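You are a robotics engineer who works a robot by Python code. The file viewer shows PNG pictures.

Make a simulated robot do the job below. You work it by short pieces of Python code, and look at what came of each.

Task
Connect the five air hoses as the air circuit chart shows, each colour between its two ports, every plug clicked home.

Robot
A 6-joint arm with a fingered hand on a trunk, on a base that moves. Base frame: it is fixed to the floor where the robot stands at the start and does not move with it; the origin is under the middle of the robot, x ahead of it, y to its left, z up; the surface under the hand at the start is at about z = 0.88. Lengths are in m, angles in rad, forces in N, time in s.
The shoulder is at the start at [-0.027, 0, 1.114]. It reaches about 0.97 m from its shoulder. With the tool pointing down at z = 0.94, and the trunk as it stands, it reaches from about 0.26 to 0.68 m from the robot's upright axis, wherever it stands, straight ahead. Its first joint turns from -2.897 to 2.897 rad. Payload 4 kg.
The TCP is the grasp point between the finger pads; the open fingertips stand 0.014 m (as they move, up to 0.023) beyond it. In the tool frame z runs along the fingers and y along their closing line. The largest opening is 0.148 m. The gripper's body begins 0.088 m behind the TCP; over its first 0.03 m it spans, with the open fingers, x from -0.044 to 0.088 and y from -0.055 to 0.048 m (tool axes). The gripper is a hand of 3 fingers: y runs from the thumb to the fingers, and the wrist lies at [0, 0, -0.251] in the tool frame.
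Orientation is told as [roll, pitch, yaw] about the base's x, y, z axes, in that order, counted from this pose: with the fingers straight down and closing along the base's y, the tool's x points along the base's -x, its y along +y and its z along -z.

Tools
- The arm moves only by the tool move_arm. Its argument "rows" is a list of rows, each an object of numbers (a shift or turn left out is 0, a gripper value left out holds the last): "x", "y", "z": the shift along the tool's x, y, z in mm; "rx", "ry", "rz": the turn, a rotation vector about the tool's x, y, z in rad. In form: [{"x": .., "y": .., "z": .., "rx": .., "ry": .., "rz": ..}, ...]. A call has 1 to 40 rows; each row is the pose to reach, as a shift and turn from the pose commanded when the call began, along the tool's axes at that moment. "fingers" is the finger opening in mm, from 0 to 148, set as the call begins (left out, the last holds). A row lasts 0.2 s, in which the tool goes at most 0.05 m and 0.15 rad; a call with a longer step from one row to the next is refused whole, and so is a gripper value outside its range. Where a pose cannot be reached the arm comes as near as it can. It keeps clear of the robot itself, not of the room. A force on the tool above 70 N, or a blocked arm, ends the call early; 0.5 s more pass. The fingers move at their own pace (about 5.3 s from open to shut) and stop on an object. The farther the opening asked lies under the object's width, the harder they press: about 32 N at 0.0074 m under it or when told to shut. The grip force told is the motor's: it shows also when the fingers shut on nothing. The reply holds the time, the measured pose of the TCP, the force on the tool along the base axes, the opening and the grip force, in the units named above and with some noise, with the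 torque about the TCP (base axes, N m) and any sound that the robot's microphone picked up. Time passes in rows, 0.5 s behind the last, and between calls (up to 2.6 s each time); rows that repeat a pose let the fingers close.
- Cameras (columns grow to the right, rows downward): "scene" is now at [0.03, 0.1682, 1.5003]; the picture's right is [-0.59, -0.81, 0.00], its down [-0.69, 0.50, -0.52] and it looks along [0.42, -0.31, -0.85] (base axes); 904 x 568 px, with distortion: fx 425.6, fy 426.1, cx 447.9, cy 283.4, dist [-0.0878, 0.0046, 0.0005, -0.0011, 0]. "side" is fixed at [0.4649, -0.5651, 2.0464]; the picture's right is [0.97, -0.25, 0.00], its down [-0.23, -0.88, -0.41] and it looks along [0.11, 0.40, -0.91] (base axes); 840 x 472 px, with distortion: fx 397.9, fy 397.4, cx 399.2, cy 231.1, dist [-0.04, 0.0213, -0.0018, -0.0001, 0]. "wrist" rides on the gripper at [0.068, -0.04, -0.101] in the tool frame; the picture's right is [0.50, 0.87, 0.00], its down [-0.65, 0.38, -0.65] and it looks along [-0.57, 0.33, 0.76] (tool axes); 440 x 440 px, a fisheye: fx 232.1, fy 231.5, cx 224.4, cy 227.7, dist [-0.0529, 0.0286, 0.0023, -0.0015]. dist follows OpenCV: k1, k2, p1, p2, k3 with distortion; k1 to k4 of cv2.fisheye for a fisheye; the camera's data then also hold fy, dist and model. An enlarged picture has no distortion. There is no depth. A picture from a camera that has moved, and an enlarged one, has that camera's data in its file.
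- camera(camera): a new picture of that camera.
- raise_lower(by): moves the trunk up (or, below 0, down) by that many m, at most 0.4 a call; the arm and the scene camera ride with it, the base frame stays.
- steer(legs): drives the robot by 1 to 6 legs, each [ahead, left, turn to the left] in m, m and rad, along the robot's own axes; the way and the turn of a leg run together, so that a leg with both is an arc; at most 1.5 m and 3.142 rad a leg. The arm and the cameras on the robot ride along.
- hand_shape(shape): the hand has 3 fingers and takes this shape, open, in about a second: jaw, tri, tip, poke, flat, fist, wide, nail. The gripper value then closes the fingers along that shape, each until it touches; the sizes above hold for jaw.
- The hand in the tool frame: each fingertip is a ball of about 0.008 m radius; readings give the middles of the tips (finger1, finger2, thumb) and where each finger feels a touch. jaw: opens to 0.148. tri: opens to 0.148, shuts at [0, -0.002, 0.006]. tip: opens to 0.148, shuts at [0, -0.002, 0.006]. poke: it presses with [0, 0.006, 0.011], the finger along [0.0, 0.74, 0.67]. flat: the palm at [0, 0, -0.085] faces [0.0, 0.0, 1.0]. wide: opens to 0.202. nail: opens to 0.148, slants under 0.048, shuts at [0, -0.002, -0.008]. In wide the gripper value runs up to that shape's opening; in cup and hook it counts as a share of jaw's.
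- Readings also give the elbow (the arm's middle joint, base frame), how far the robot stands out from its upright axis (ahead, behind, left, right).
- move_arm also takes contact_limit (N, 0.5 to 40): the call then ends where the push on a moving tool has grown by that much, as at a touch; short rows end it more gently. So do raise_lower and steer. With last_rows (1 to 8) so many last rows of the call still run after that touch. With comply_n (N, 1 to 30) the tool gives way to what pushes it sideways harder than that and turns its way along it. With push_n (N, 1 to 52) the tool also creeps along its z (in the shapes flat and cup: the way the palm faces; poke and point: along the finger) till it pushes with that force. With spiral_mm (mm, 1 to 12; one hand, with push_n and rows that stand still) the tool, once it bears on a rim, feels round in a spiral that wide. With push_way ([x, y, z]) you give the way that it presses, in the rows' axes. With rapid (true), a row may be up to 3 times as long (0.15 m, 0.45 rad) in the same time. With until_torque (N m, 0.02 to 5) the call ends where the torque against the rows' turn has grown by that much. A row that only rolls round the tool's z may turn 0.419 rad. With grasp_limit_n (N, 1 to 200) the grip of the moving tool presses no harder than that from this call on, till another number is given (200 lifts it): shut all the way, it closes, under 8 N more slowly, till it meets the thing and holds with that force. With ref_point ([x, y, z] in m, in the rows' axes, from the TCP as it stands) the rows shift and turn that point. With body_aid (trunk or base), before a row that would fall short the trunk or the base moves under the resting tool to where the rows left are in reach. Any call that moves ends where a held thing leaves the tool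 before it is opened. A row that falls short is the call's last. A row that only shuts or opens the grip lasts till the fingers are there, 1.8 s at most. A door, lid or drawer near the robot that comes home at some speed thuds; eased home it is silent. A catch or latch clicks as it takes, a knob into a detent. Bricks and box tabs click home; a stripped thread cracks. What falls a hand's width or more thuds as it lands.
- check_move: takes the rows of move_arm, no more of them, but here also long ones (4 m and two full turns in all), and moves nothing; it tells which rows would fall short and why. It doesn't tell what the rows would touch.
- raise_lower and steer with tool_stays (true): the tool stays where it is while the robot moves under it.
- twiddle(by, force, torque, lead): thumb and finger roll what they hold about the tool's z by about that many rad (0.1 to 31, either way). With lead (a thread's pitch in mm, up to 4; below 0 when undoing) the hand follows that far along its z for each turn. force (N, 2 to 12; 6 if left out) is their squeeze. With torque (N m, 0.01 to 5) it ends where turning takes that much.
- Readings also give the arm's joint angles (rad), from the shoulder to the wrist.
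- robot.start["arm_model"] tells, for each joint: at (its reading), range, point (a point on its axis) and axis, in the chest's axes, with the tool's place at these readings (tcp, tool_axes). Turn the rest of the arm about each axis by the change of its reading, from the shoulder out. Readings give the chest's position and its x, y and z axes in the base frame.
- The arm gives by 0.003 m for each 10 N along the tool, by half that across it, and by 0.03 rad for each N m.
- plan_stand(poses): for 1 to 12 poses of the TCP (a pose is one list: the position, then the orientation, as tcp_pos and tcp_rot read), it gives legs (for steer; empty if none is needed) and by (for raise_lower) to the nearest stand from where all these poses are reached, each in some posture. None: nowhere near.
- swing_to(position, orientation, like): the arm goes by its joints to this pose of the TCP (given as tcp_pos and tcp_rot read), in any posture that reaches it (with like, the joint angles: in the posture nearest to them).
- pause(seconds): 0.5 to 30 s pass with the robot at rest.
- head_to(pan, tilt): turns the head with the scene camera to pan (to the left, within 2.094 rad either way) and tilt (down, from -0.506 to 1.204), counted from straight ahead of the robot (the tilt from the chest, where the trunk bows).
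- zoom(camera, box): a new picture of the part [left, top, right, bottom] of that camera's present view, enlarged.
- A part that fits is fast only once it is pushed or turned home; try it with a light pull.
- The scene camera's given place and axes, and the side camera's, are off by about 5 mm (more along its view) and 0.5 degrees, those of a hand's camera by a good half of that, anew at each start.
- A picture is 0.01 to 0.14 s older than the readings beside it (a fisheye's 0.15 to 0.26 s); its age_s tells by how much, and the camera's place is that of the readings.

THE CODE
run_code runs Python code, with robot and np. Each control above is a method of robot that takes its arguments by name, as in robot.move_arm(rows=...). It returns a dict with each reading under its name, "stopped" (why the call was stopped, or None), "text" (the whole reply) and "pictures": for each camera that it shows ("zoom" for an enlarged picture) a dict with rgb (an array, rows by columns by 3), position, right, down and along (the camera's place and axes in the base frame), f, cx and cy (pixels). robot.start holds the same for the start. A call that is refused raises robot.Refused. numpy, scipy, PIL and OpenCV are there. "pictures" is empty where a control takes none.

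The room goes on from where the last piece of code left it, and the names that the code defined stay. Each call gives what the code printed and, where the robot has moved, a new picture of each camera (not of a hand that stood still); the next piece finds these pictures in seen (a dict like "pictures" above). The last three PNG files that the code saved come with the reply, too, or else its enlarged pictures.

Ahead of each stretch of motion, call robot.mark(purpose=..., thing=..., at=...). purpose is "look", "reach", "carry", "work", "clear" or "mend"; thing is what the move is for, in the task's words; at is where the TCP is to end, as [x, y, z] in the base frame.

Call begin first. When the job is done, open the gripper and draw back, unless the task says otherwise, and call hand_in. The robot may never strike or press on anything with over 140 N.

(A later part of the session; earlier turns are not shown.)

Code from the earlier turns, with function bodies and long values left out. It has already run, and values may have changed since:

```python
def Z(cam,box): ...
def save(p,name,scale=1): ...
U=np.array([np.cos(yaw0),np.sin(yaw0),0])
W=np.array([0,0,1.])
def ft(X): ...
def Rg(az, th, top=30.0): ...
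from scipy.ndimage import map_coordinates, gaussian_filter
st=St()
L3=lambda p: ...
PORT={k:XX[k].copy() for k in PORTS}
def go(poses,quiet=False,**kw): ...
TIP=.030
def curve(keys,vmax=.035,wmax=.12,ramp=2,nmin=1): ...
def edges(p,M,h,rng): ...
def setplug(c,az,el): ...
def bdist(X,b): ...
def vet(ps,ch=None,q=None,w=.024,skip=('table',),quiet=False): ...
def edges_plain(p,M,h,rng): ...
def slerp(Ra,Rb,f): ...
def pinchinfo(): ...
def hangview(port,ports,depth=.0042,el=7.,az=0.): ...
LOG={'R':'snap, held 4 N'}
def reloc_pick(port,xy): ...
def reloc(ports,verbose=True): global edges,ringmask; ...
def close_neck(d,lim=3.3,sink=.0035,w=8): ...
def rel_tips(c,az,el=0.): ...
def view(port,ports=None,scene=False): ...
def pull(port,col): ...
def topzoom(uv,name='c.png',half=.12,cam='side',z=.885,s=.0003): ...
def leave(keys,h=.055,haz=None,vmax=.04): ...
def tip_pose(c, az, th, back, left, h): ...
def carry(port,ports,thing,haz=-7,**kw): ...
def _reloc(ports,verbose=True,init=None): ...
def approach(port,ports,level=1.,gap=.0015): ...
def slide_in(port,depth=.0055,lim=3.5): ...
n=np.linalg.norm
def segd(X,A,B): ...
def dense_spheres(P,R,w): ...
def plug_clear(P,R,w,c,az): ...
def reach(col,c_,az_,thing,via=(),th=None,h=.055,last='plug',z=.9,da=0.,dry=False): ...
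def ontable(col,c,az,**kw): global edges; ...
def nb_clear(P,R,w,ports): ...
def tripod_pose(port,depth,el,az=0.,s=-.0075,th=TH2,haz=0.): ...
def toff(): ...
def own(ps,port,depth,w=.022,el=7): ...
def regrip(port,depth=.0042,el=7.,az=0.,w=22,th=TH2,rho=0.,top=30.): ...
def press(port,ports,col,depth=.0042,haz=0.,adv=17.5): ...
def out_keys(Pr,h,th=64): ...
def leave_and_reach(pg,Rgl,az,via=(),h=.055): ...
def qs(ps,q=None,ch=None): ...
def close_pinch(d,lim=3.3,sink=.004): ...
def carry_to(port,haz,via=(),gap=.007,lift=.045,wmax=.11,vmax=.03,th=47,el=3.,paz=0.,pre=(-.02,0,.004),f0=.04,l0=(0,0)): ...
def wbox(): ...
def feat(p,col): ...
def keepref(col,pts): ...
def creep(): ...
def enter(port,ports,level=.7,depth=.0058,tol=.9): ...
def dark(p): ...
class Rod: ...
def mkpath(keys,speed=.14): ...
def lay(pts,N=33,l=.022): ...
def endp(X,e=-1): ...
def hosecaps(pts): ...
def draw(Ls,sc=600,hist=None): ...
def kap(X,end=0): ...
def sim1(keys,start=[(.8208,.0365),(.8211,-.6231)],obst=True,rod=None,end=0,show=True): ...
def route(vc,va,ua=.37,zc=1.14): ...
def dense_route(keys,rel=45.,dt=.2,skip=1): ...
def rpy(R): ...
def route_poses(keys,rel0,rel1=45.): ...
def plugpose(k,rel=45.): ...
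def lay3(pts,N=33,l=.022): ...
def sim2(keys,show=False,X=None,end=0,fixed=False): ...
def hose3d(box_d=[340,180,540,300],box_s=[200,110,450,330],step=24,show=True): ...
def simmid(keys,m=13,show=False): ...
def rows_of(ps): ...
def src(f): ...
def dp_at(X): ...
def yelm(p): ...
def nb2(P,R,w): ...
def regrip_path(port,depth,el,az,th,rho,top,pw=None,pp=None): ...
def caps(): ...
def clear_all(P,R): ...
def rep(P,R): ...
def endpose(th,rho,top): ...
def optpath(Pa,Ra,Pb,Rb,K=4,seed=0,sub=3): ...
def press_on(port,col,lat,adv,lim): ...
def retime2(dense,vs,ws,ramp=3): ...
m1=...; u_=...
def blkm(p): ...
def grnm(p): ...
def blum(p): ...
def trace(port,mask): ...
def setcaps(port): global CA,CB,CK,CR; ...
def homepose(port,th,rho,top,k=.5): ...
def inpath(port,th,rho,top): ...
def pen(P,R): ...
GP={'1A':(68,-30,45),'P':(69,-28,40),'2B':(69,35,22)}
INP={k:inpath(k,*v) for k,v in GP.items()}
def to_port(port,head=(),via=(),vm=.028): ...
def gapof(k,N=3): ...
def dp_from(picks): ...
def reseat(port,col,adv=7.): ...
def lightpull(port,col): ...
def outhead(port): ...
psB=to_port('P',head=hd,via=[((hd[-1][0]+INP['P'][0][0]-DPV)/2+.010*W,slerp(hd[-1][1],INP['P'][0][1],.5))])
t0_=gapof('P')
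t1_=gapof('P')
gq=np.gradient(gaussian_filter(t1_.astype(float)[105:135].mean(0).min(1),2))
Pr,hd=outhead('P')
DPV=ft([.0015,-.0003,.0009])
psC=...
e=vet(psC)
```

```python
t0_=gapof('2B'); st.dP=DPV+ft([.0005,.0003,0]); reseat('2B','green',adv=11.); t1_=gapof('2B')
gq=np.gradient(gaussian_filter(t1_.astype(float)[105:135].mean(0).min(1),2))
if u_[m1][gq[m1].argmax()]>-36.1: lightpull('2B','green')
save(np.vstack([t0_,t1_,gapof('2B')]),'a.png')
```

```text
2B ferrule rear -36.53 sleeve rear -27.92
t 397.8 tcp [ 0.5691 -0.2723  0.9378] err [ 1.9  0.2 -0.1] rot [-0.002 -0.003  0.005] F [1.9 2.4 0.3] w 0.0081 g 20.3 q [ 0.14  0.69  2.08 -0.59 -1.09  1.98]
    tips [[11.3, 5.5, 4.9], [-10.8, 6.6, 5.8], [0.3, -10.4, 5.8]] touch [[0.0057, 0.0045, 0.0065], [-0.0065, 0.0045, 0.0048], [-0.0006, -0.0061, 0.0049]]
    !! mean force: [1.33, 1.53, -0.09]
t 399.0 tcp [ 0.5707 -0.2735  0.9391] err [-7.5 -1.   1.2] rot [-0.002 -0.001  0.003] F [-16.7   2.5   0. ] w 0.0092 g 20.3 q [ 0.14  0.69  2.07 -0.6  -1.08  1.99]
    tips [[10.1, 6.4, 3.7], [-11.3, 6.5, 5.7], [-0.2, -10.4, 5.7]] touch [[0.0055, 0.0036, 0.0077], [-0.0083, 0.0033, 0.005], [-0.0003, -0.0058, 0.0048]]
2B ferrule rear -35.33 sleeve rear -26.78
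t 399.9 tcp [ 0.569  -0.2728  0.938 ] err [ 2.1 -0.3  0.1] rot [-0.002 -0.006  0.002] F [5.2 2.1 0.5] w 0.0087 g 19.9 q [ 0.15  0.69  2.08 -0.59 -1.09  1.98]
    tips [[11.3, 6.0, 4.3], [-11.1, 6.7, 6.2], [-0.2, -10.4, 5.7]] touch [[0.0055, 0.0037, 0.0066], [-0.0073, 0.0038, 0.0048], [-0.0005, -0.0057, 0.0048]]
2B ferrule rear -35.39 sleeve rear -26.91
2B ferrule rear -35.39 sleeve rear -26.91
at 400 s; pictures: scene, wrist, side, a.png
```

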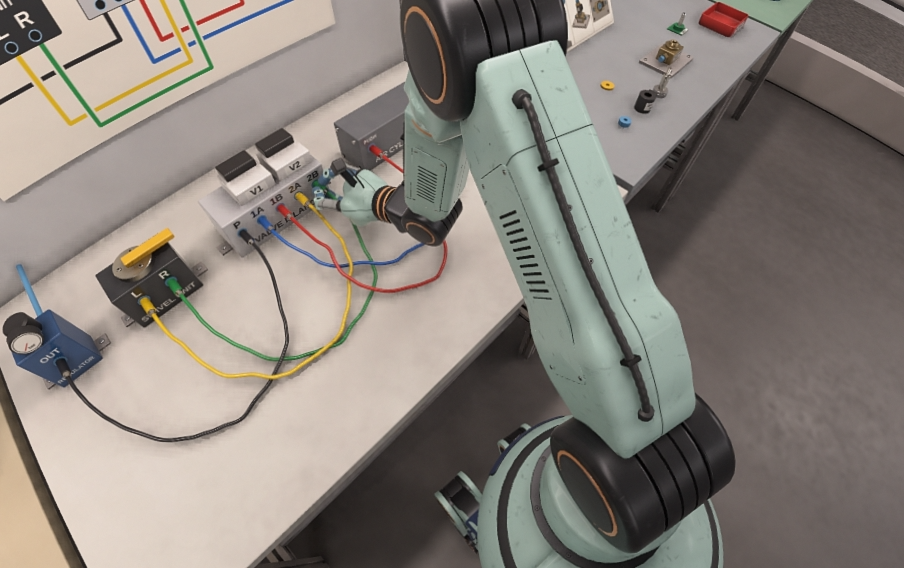

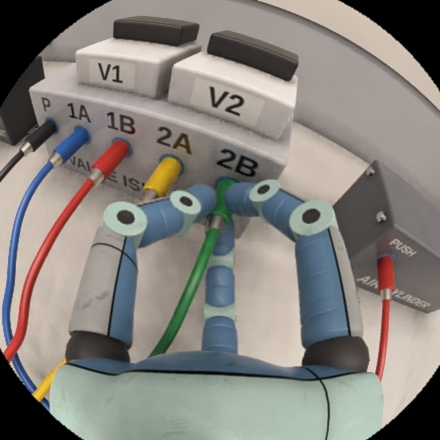

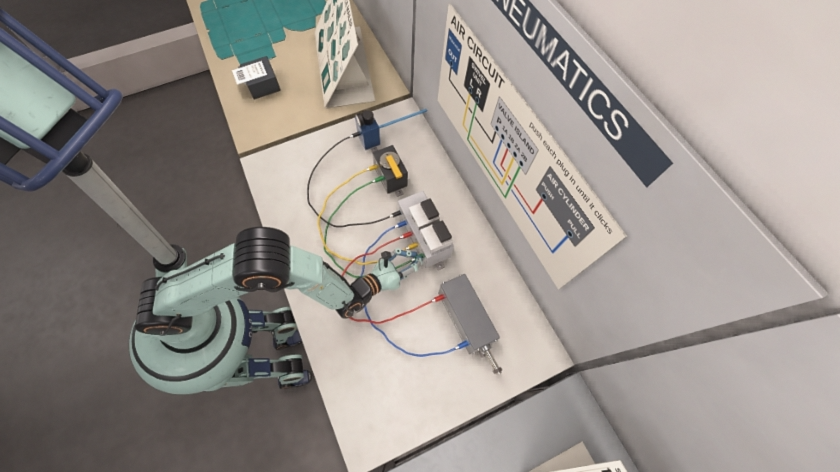

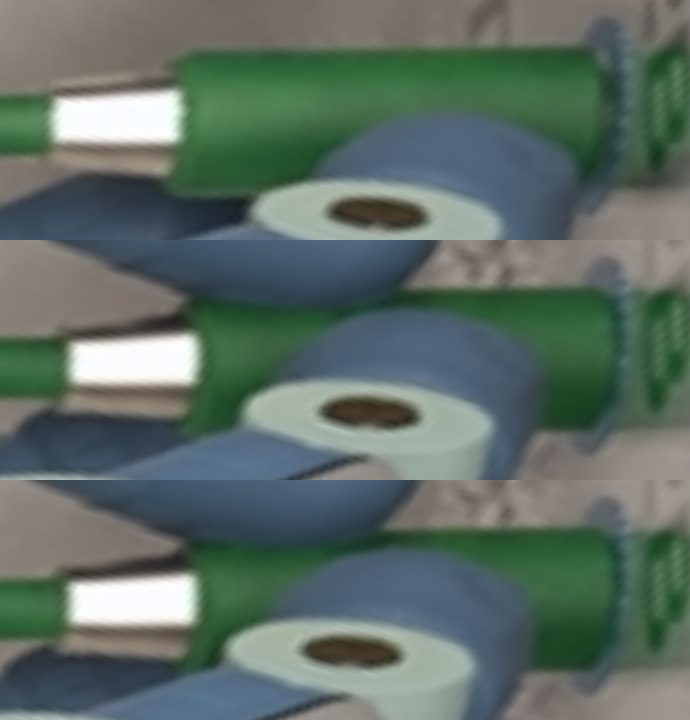

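```python
Pr,hd=outhead('2B'); P_,R_=st.P.copy(),st.R.copy(); Pe=ft([.47,-.39,1.12])
st.P,st.R=hd[-1]; tail=curve([(ft([.53,-.30,1.04]),slerp(hd[-1][1],Rg(-5,55),.4)),(Pe,Rg(-5,55))],vmax=.002,wmax=.01,ramp=0); st.P,st.R=P_,R_
al=hd+tail; dist=np.array([n(p-hd[0][0]) for p,_ in al]); ps=retime2(al,np.interp(dist,[0,.025,.06,.12],[.007,.009,.02,.035]),[.11]*len(al)); e=vet(ps,w=.03)
if e[0]<1e-3 and e[1]<.45:
    robot.mark(purpose='clear',thing='green hose plug in 2B',at=L3(Pe))
    r=go([(Pr,st.R)]*2,fingers=25,grasp_limit_n=5)
    r=go(ps,fingers=70)
```

```text
rows 14 ik err 0.0000 max dq 0.17 qmin [ 0.14  0.03  2.1  -1.26 -1.08  1.75] qmax [ 0.35  0.67  2.21 -0.58 -0.4   2.07] {'valve': (7, 'f1tip', 0), 'vbody': (27, 'f1tip', 0), 'table': (13, 'f2pip', 0)}
t 400.8 tcp [ 0.5679 -0.2728  0.9379] err [-0.4 -0.3  0. ] rot [-0.001 -0.002  0.002] F [ 0.5 -0.1  0. ] w 0.0275 g 0.1 q [ 0.15  0.69  2.08 -0.59 -1.09  1.98]
    tips [[17.0, 10.2, 5.4], [-17.7, 10.2, 6.3], [-0.1, -19.2, 5.2]] touch None
t 404.1 tcp [ 0.4696 -0.3898  1.1221] err [-0.4  0.2  2.1] rot [0.002 0.003 0.001] F [-0.2  0.   1. ] w 0.0704 g 0.0 q [ 0.35  0.03  2.17 -1.28 -0.4   2.09]
    tips [[37.3, 21.4, 5.6], [-37.2, 21.7, 5.7], [-0.7, -43.6, 5.8]] touch None
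at 404 s; pictures: scene, wrist, side
```

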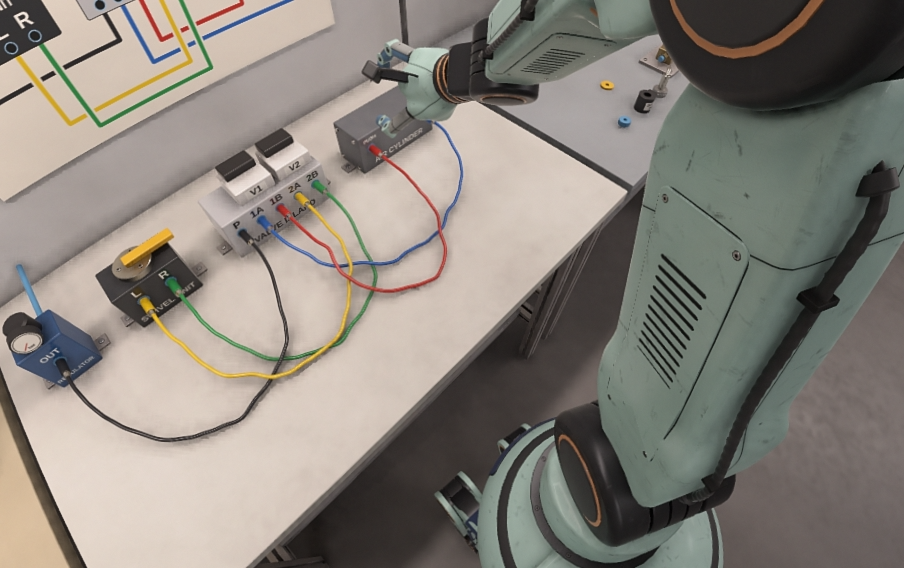

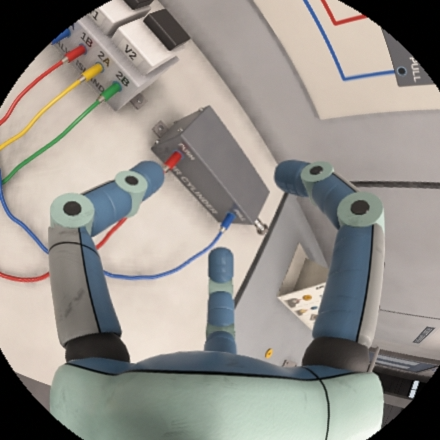

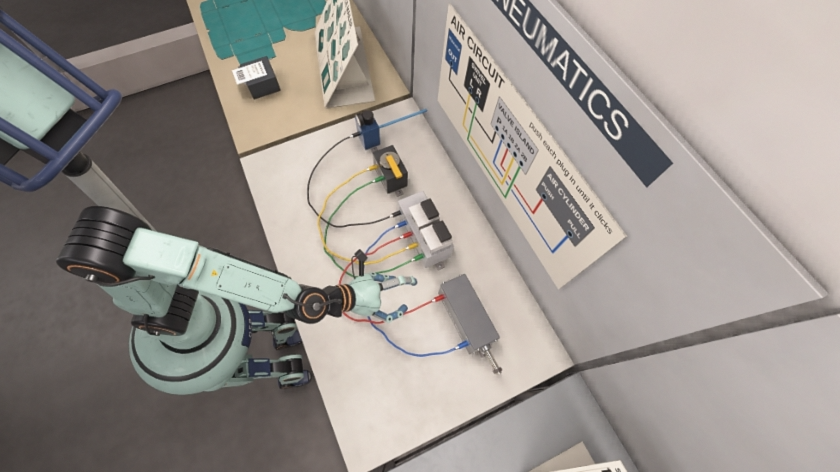

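```python
T=[gapof(k) for k in ['P','1A','1B','2A','2B','OUT','L','R','PUSH','PULL']]
save(np.hstack([np.vstack(T[:5]),np.vstack(T[5:])]),'a.png'); save(np.asarray(Z('scene',[0,60,520,460])['rgb']),'b.png'); print(LOG)
```

```text
P ferrule rear -35.93 sleeve rear -27.38
1A ferrule rear -35.66 sleeve rear -27.18
1B ferrule rear -35.79 sleeve rear -27.31
2A ferrule rear -35.93 sleeve rear -27.58
2B ferrule rear -35.73 sleeve rear -27.11
OUT ferrule rear -35.99 sleeve rear -27.58
L ferrule rear -36.19 sleeve rear -27.78
R ferrule rear -35.93 sleeve rear -27.45
PUSH ferrule rear -36.06 sleeve rear -27.58
PULL ferrule rear -36.06 sleeve rear -27.52
{'R': 'snap, held 4 N', '2B': 'snap, pull 6.1 N; re-pressed, pull 5.2 N', 'OUT': 'snap, pull 3.5 N', 'P': 'snap, pull 6.1 N; re-pressed, pull 5.5 N', '1A': 'snap, pull 2.9 N; re-pressed, pull 2.9 N', 'PULL': 'snap, pull 4.9 N', 'L': 'snap, pull 3.2 N', '2A': 'snap, pull 4.8 N', '1B': 'snap, pull 4.9 N', 'PUSH': 'snap, pull 5.4 N'}
at 404 s; pictures: a.png, b.png
```

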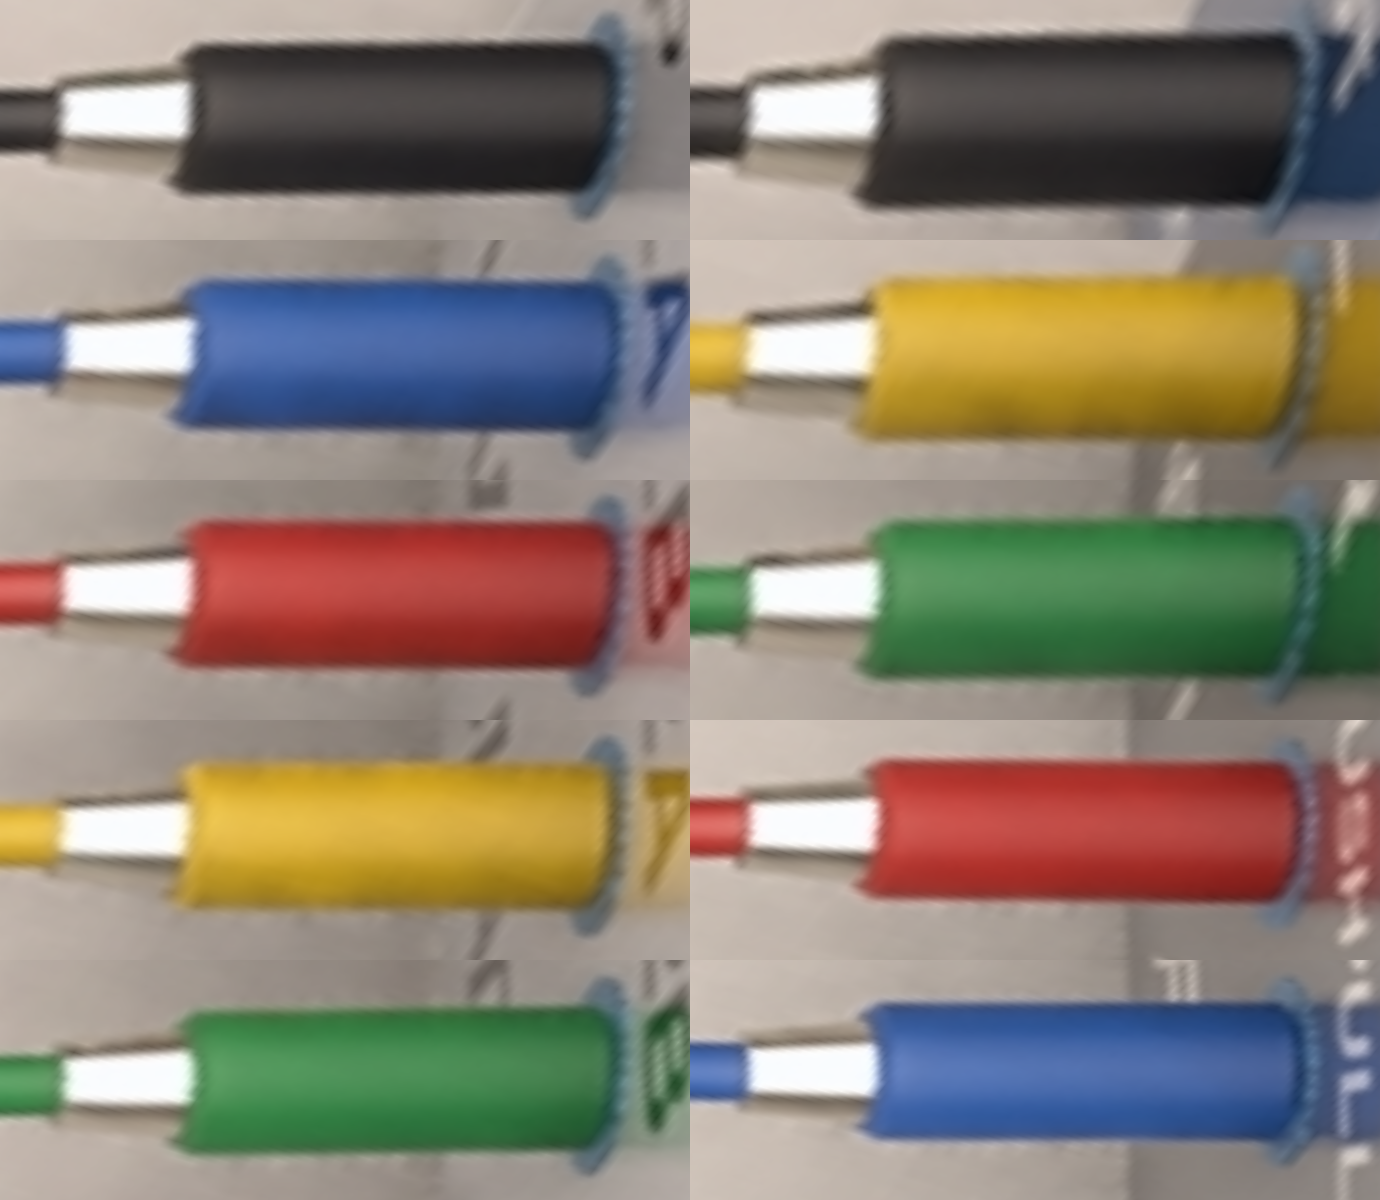

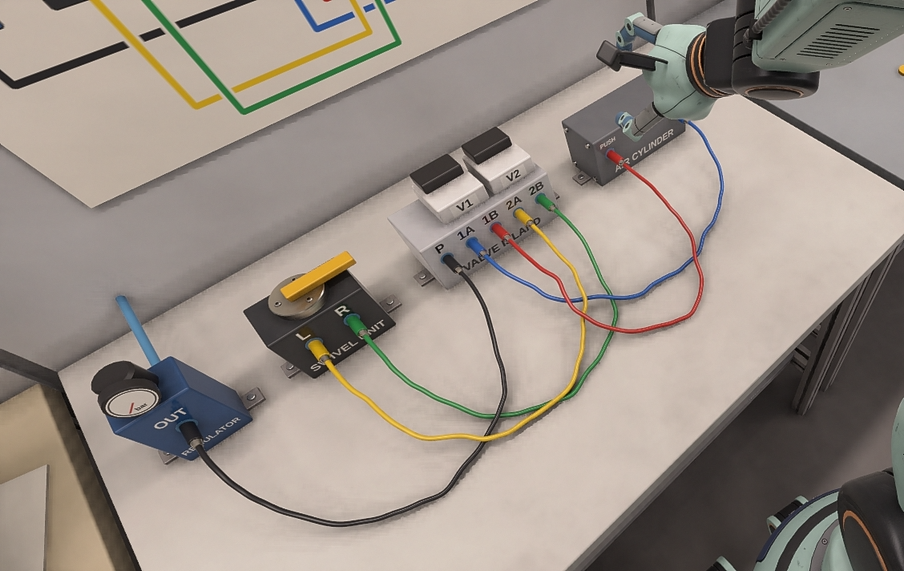

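Request:
hand_in()

```text
Handed in.
```

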